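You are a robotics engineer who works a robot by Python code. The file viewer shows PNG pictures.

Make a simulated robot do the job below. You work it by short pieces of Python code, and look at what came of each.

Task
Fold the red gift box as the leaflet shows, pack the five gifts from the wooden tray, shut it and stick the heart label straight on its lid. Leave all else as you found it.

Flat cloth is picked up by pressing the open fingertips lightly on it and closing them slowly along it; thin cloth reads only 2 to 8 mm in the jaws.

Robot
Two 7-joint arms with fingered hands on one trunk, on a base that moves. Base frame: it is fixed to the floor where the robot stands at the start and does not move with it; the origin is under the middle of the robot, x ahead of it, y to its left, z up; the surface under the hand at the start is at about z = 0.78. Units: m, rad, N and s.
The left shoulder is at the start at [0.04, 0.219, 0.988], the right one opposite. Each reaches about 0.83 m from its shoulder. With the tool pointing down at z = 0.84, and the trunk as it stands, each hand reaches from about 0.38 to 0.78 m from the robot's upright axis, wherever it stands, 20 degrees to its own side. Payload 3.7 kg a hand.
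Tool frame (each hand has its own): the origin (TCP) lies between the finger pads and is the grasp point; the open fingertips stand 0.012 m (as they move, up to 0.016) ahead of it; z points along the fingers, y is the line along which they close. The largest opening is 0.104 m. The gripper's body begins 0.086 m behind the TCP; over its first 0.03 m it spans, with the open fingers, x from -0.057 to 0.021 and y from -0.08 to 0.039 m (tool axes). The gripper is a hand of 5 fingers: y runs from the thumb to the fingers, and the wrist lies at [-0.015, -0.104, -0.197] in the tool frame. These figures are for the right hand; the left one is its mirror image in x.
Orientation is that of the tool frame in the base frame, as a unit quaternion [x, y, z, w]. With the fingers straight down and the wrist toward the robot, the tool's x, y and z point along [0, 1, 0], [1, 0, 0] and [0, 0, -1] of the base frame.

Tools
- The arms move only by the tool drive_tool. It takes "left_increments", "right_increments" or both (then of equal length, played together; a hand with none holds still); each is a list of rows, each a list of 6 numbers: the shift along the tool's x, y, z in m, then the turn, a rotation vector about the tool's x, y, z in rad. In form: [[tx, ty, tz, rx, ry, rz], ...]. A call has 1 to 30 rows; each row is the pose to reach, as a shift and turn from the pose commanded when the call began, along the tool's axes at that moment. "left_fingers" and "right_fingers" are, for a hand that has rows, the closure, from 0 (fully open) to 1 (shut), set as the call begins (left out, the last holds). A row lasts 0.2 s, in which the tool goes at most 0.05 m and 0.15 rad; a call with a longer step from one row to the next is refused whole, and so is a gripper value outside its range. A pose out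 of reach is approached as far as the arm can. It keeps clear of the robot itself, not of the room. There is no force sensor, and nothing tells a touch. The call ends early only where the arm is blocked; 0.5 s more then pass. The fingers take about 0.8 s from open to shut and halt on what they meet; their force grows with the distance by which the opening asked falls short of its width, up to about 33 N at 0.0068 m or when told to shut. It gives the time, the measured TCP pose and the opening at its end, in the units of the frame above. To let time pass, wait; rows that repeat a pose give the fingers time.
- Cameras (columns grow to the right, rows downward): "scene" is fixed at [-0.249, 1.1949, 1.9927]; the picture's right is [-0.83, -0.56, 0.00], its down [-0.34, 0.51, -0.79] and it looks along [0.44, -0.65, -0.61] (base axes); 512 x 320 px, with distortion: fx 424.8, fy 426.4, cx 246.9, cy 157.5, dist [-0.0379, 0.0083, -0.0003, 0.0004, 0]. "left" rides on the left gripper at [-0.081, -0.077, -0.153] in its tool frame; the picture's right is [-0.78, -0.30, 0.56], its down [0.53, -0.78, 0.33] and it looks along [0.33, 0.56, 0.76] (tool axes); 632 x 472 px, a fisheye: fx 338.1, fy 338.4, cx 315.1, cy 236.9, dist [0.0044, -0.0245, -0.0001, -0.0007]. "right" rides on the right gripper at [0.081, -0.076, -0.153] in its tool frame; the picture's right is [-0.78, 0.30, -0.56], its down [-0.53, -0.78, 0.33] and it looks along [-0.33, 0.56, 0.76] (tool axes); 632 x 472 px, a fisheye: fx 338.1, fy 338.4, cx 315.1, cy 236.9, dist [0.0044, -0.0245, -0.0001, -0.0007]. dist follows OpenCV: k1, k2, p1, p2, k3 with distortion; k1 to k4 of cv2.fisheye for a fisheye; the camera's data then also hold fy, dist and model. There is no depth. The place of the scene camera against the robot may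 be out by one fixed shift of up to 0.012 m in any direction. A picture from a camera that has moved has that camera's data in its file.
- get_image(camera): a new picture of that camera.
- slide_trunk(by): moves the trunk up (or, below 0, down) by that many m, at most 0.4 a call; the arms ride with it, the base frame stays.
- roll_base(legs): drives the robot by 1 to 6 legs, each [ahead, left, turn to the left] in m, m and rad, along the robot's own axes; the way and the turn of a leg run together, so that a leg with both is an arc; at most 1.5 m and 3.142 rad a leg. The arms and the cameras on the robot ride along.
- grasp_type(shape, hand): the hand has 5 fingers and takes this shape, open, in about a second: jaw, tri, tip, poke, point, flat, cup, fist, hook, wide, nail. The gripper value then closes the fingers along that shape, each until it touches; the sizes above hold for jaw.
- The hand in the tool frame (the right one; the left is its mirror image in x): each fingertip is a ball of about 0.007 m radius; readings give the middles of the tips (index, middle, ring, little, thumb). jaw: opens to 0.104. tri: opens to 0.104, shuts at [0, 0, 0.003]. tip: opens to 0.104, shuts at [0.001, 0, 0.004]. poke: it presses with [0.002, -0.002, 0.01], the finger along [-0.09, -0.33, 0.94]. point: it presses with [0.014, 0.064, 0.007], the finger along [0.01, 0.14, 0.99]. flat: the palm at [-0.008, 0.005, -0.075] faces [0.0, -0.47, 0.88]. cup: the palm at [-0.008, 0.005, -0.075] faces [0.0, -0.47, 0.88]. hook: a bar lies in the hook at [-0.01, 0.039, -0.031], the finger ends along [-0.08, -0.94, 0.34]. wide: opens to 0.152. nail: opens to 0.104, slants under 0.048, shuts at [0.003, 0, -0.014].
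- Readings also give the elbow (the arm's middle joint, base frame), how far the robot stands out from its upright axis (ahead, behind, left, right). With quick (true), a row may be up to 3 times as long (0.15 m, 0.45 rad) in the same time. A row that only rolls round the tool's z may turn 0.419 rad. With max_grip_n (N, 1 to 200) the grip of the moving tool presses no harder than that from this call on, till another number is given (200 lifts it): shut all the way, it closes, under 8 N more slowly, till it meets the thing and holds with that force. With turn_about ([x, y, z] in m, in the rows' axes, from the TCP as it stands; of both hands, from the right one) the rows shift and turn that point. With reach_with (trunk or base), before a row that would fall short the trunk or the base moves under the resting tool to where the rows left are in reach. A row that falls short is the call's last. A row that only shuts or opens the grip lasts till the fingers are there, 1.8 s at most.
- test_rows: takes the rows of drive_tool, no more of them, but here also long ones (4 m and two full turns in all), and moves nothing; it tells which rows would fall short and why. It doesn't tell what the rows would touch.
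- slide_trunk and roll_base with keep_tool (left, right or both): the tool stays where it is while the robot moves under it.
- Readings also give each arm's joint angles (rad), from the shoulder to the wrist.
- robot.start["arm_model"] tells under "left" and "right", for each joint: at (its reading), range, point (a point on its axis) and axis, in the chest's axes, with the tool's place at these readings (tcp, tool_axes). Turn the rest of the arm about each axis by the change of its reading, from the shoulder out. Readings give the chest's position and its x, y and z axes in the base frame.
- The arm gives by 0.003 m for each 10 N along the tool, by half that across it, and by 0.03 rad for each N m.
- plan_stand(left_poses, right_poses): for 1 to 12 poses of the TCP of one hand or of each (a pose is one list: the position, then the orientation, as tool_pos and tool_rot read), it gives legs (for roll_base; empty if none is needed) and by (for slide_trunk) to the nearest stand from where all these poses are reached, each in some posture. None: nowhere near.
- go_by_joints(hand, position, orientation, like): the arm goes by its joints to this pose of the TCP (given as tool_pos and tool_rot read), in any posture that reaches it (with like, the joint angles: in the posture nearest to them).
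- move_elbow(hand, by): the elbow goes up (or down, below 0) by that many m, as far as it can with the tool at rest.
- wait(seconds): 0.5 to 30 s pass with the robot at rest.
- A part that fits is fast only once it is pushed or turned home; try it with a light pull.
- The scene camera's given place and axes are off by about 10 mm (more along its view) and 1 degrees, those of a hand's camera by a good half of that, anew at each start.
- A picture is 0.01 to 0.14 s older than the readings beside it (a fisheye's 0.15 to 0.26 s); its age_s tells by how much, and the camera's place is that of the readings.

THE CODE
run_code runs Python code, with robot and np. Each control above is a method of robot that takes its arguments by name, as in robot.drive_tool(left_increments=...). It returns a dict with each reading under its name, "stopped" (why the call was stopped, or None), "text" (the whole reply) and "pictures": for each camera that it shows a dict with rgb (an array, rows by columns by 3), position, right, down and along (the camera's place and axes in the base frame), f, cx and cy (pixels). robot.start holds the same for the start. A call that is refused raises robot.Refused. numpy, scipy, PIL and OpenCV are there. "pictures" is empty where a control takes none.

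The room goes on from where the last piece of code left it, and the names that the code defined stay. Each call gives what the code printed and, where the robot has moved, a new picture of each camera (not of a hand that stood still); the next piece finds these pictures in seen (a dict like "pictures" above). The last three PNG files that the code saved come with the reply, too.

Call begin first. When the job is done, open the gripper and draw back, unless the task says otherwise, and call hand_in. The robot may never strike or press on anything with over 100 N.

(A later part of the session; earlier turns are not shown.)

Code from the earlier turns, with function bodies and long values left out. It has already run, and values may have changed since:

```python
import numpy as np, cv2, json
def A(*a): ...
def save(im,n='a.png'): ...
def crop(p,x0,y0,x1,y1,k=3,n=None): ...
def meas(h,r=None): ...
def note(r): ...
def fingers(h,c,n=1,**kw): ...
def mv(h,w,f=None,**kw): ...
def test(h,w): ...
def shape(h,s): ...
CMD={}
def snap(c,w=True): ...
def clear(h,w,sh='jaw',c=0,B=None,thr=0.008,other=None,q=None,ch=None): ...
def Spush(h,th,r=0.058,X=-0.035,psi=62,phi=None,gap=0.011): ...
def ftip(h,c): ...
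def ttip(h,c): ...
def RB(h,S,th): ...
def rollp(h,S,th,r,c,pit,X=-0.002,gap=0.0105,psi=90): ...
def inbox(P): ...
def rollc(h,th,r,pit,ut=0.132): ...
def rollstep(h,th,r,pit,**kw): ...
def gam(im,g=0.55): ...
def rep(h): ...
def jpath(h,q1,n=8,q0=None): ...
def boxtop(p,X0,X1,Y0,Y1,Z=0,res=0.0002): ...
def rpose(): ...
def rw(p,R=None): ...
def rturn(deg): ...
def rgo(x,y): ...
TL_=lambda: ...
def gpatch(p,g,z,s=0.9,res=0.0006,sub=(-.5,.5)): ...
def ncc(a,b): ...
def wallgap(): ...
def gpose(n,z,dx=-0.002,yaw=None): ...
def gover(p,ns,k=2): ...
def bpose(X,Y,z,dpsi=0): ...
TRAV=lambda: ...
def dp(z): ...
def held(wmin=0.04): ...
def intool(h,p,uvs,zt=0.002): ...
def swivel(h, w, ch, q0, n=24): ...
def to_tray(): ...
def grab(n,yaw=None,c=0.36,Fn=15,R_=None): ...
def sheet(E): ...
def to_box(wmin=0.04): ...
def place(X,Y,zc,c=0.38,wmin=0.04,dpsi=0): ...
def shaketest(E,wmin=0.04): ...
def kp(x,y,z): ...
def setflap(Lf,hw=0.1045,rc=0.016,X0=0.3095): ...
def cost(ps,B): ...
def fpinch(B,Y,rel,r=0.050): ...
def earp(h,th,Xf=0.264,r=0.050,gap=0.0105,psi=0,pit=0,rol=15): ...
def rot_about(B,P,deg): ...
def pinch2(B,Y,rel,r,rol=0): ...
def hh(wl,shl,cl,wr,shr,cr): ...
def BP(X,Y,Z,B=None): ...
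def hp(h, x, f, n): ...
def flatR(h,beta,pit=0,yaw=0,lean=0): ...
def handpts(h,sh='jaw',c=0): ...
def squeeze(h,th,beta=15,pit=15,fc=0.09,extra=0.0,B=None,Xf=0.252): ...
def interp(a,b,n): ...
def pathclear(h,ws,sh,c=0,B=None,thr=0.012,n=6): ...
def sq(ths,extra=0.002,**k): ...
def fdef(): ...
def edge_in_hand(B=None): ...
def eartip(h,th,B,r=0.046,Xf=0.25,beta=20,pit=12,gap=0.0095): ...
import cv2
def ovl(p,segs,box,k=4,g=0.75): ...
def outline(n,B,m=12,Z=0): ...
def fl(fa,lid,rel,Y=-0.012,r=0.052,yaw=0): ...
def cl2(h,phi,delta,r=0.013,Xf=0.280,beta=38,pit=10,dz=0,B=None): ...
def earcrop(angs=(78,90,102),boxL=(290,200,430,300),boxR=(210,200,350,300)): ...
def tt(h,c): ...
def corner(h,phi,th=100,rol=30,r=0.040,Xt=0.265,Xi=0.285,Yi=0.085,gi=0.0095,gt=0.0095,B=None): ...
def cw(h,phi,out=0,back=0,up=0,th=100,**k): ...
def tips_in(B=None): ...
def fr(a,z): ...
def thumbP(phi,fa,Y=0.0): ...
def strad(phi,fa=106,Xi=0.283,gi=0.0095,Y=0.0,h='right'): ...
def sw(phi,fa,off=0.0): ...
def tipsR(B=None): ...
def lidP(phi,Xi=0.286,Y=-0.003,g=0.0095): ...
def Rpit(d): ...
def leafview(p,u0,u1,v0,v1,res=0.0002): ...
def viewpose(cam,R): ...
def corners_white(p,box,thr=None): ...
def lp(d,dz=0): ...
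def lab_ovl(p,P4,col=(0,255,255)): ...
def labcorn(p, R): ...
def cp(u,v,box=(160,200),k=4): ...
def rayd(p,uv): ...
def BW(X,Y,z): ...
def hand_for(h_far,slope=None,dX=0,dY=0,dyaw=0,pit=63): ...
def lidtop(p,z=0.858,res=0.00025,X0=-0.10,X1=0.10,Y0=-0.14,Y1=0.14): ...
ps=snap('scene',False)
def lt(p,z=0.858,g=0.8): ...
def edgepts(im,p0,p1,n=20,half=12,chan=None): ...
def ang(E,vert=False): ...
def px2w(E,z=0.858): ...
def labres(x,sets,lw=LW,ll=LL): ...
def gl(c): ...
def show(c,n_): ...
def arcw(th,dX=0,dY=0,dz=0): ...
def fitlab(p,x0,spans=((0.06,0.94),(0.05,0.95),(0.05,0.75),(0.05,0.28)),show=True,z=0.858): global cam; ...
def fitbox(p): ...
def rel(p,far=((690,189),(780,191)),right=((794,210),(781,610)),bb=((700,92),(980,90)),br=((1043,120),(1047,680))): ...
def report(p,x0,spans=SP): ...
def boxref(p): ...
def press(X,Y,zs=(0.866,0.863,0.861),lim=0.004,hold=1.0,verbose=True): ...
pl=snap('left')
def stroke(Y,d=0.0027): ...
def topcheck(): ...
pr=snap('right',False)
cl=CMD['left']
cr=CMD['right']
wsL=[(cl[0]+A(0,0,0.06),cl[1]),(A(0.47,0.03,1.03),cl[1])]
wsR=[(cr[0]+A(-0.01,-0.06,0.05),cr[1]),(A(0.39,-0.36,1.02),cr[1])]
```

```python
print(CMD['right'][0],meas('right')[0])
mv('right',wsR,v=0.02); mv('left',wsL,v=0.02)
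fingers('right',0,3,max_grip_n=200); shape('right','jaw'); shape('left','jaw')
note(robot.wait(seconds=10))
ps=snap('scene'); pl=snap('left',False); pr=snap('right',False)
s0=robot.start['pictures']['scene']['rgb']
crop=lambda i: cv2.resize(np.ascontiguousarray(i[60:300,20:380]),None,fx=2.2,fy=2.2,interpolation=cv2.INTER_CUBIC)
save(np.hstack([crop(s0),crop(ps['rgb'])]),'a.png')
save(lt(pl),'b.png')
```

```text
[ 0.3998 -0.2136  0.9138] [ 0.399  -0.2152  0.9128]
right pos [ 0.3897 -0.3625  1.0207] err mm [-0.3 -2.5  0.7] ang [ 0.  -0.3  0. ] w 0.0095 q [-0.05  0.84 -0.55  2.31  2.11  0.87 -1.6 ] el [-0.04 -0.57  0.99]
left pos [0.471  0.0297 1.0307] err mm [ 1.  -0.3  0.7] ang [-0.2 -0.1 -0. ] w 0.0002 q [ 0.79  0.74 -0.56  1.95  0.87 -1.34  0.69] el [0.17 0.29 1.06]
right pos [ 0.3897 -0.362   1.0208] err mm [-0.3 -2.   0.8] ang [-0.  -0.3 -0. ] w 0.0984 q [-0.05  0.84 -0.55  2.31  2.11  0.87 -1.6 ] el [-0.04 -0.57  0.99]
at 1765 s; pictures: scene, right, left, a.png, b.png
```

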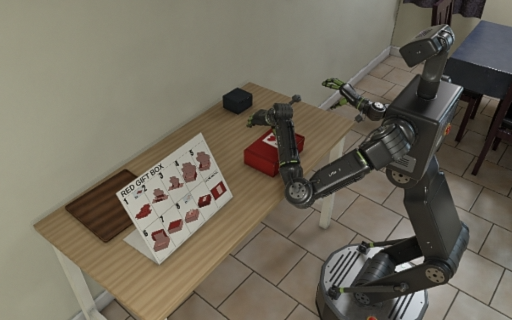

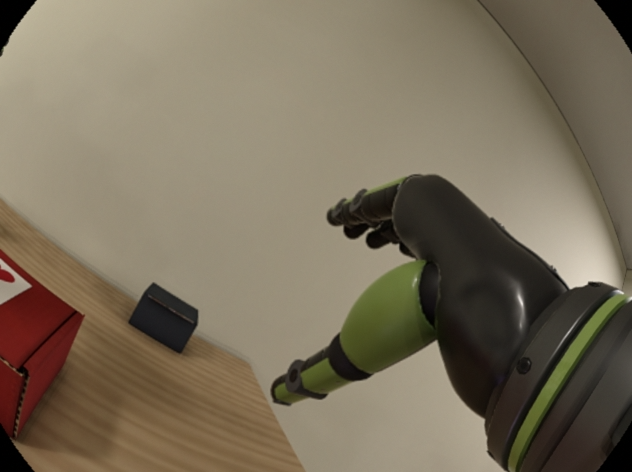

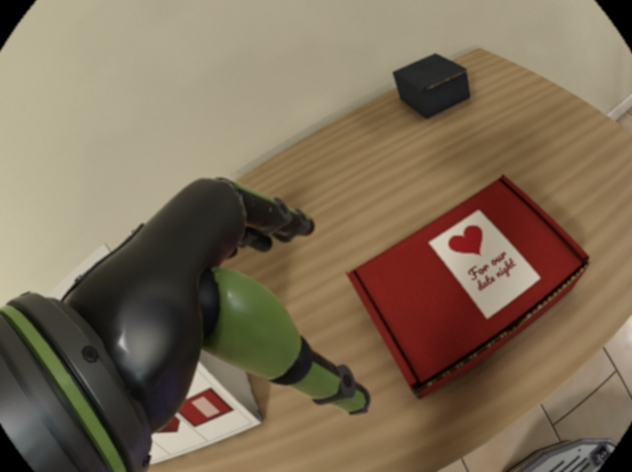

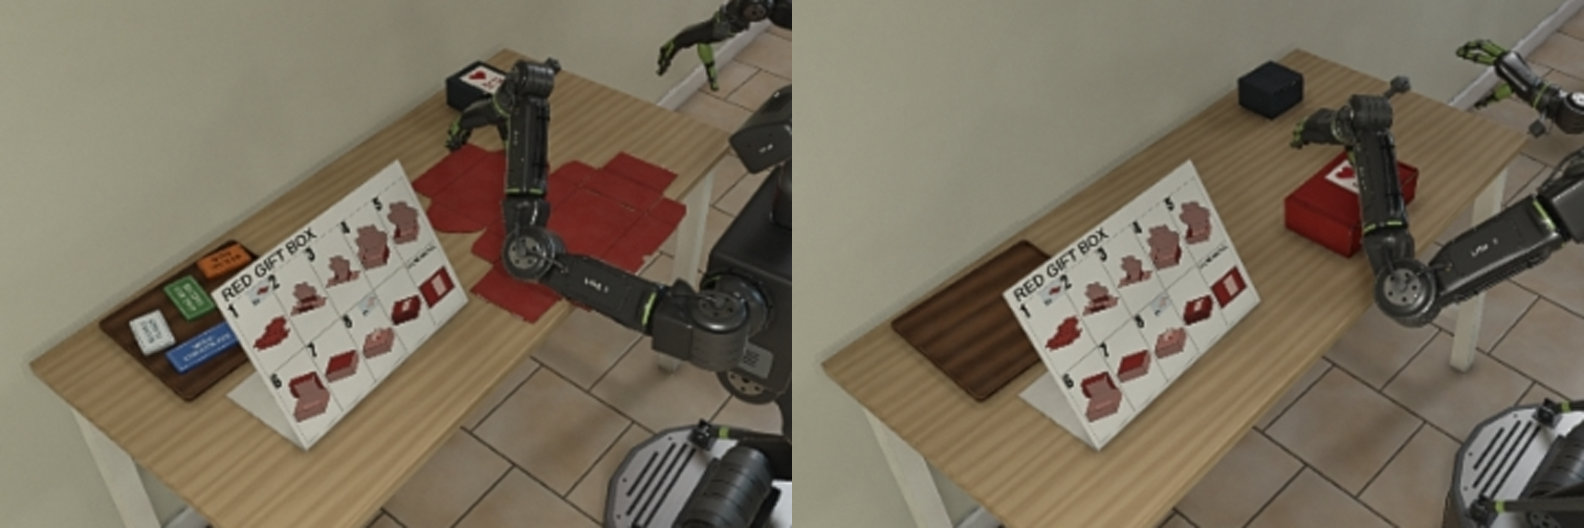

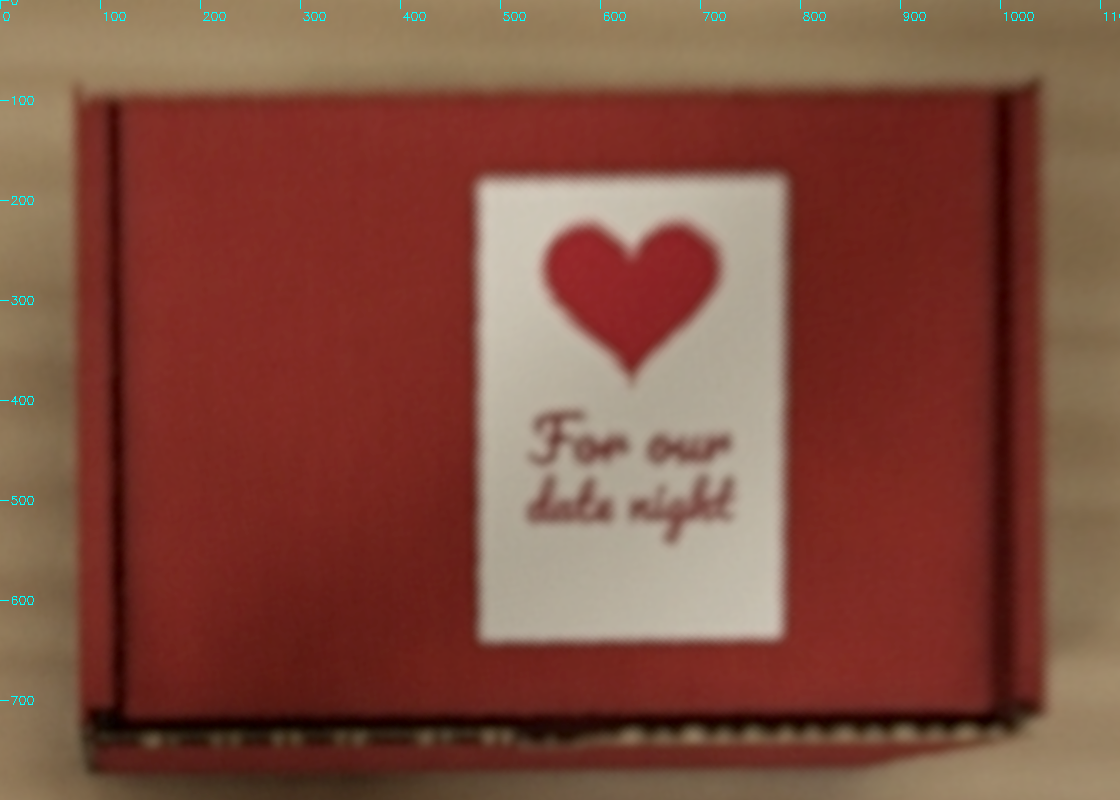

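Request:
hand_in()

```text
Handed in.
```

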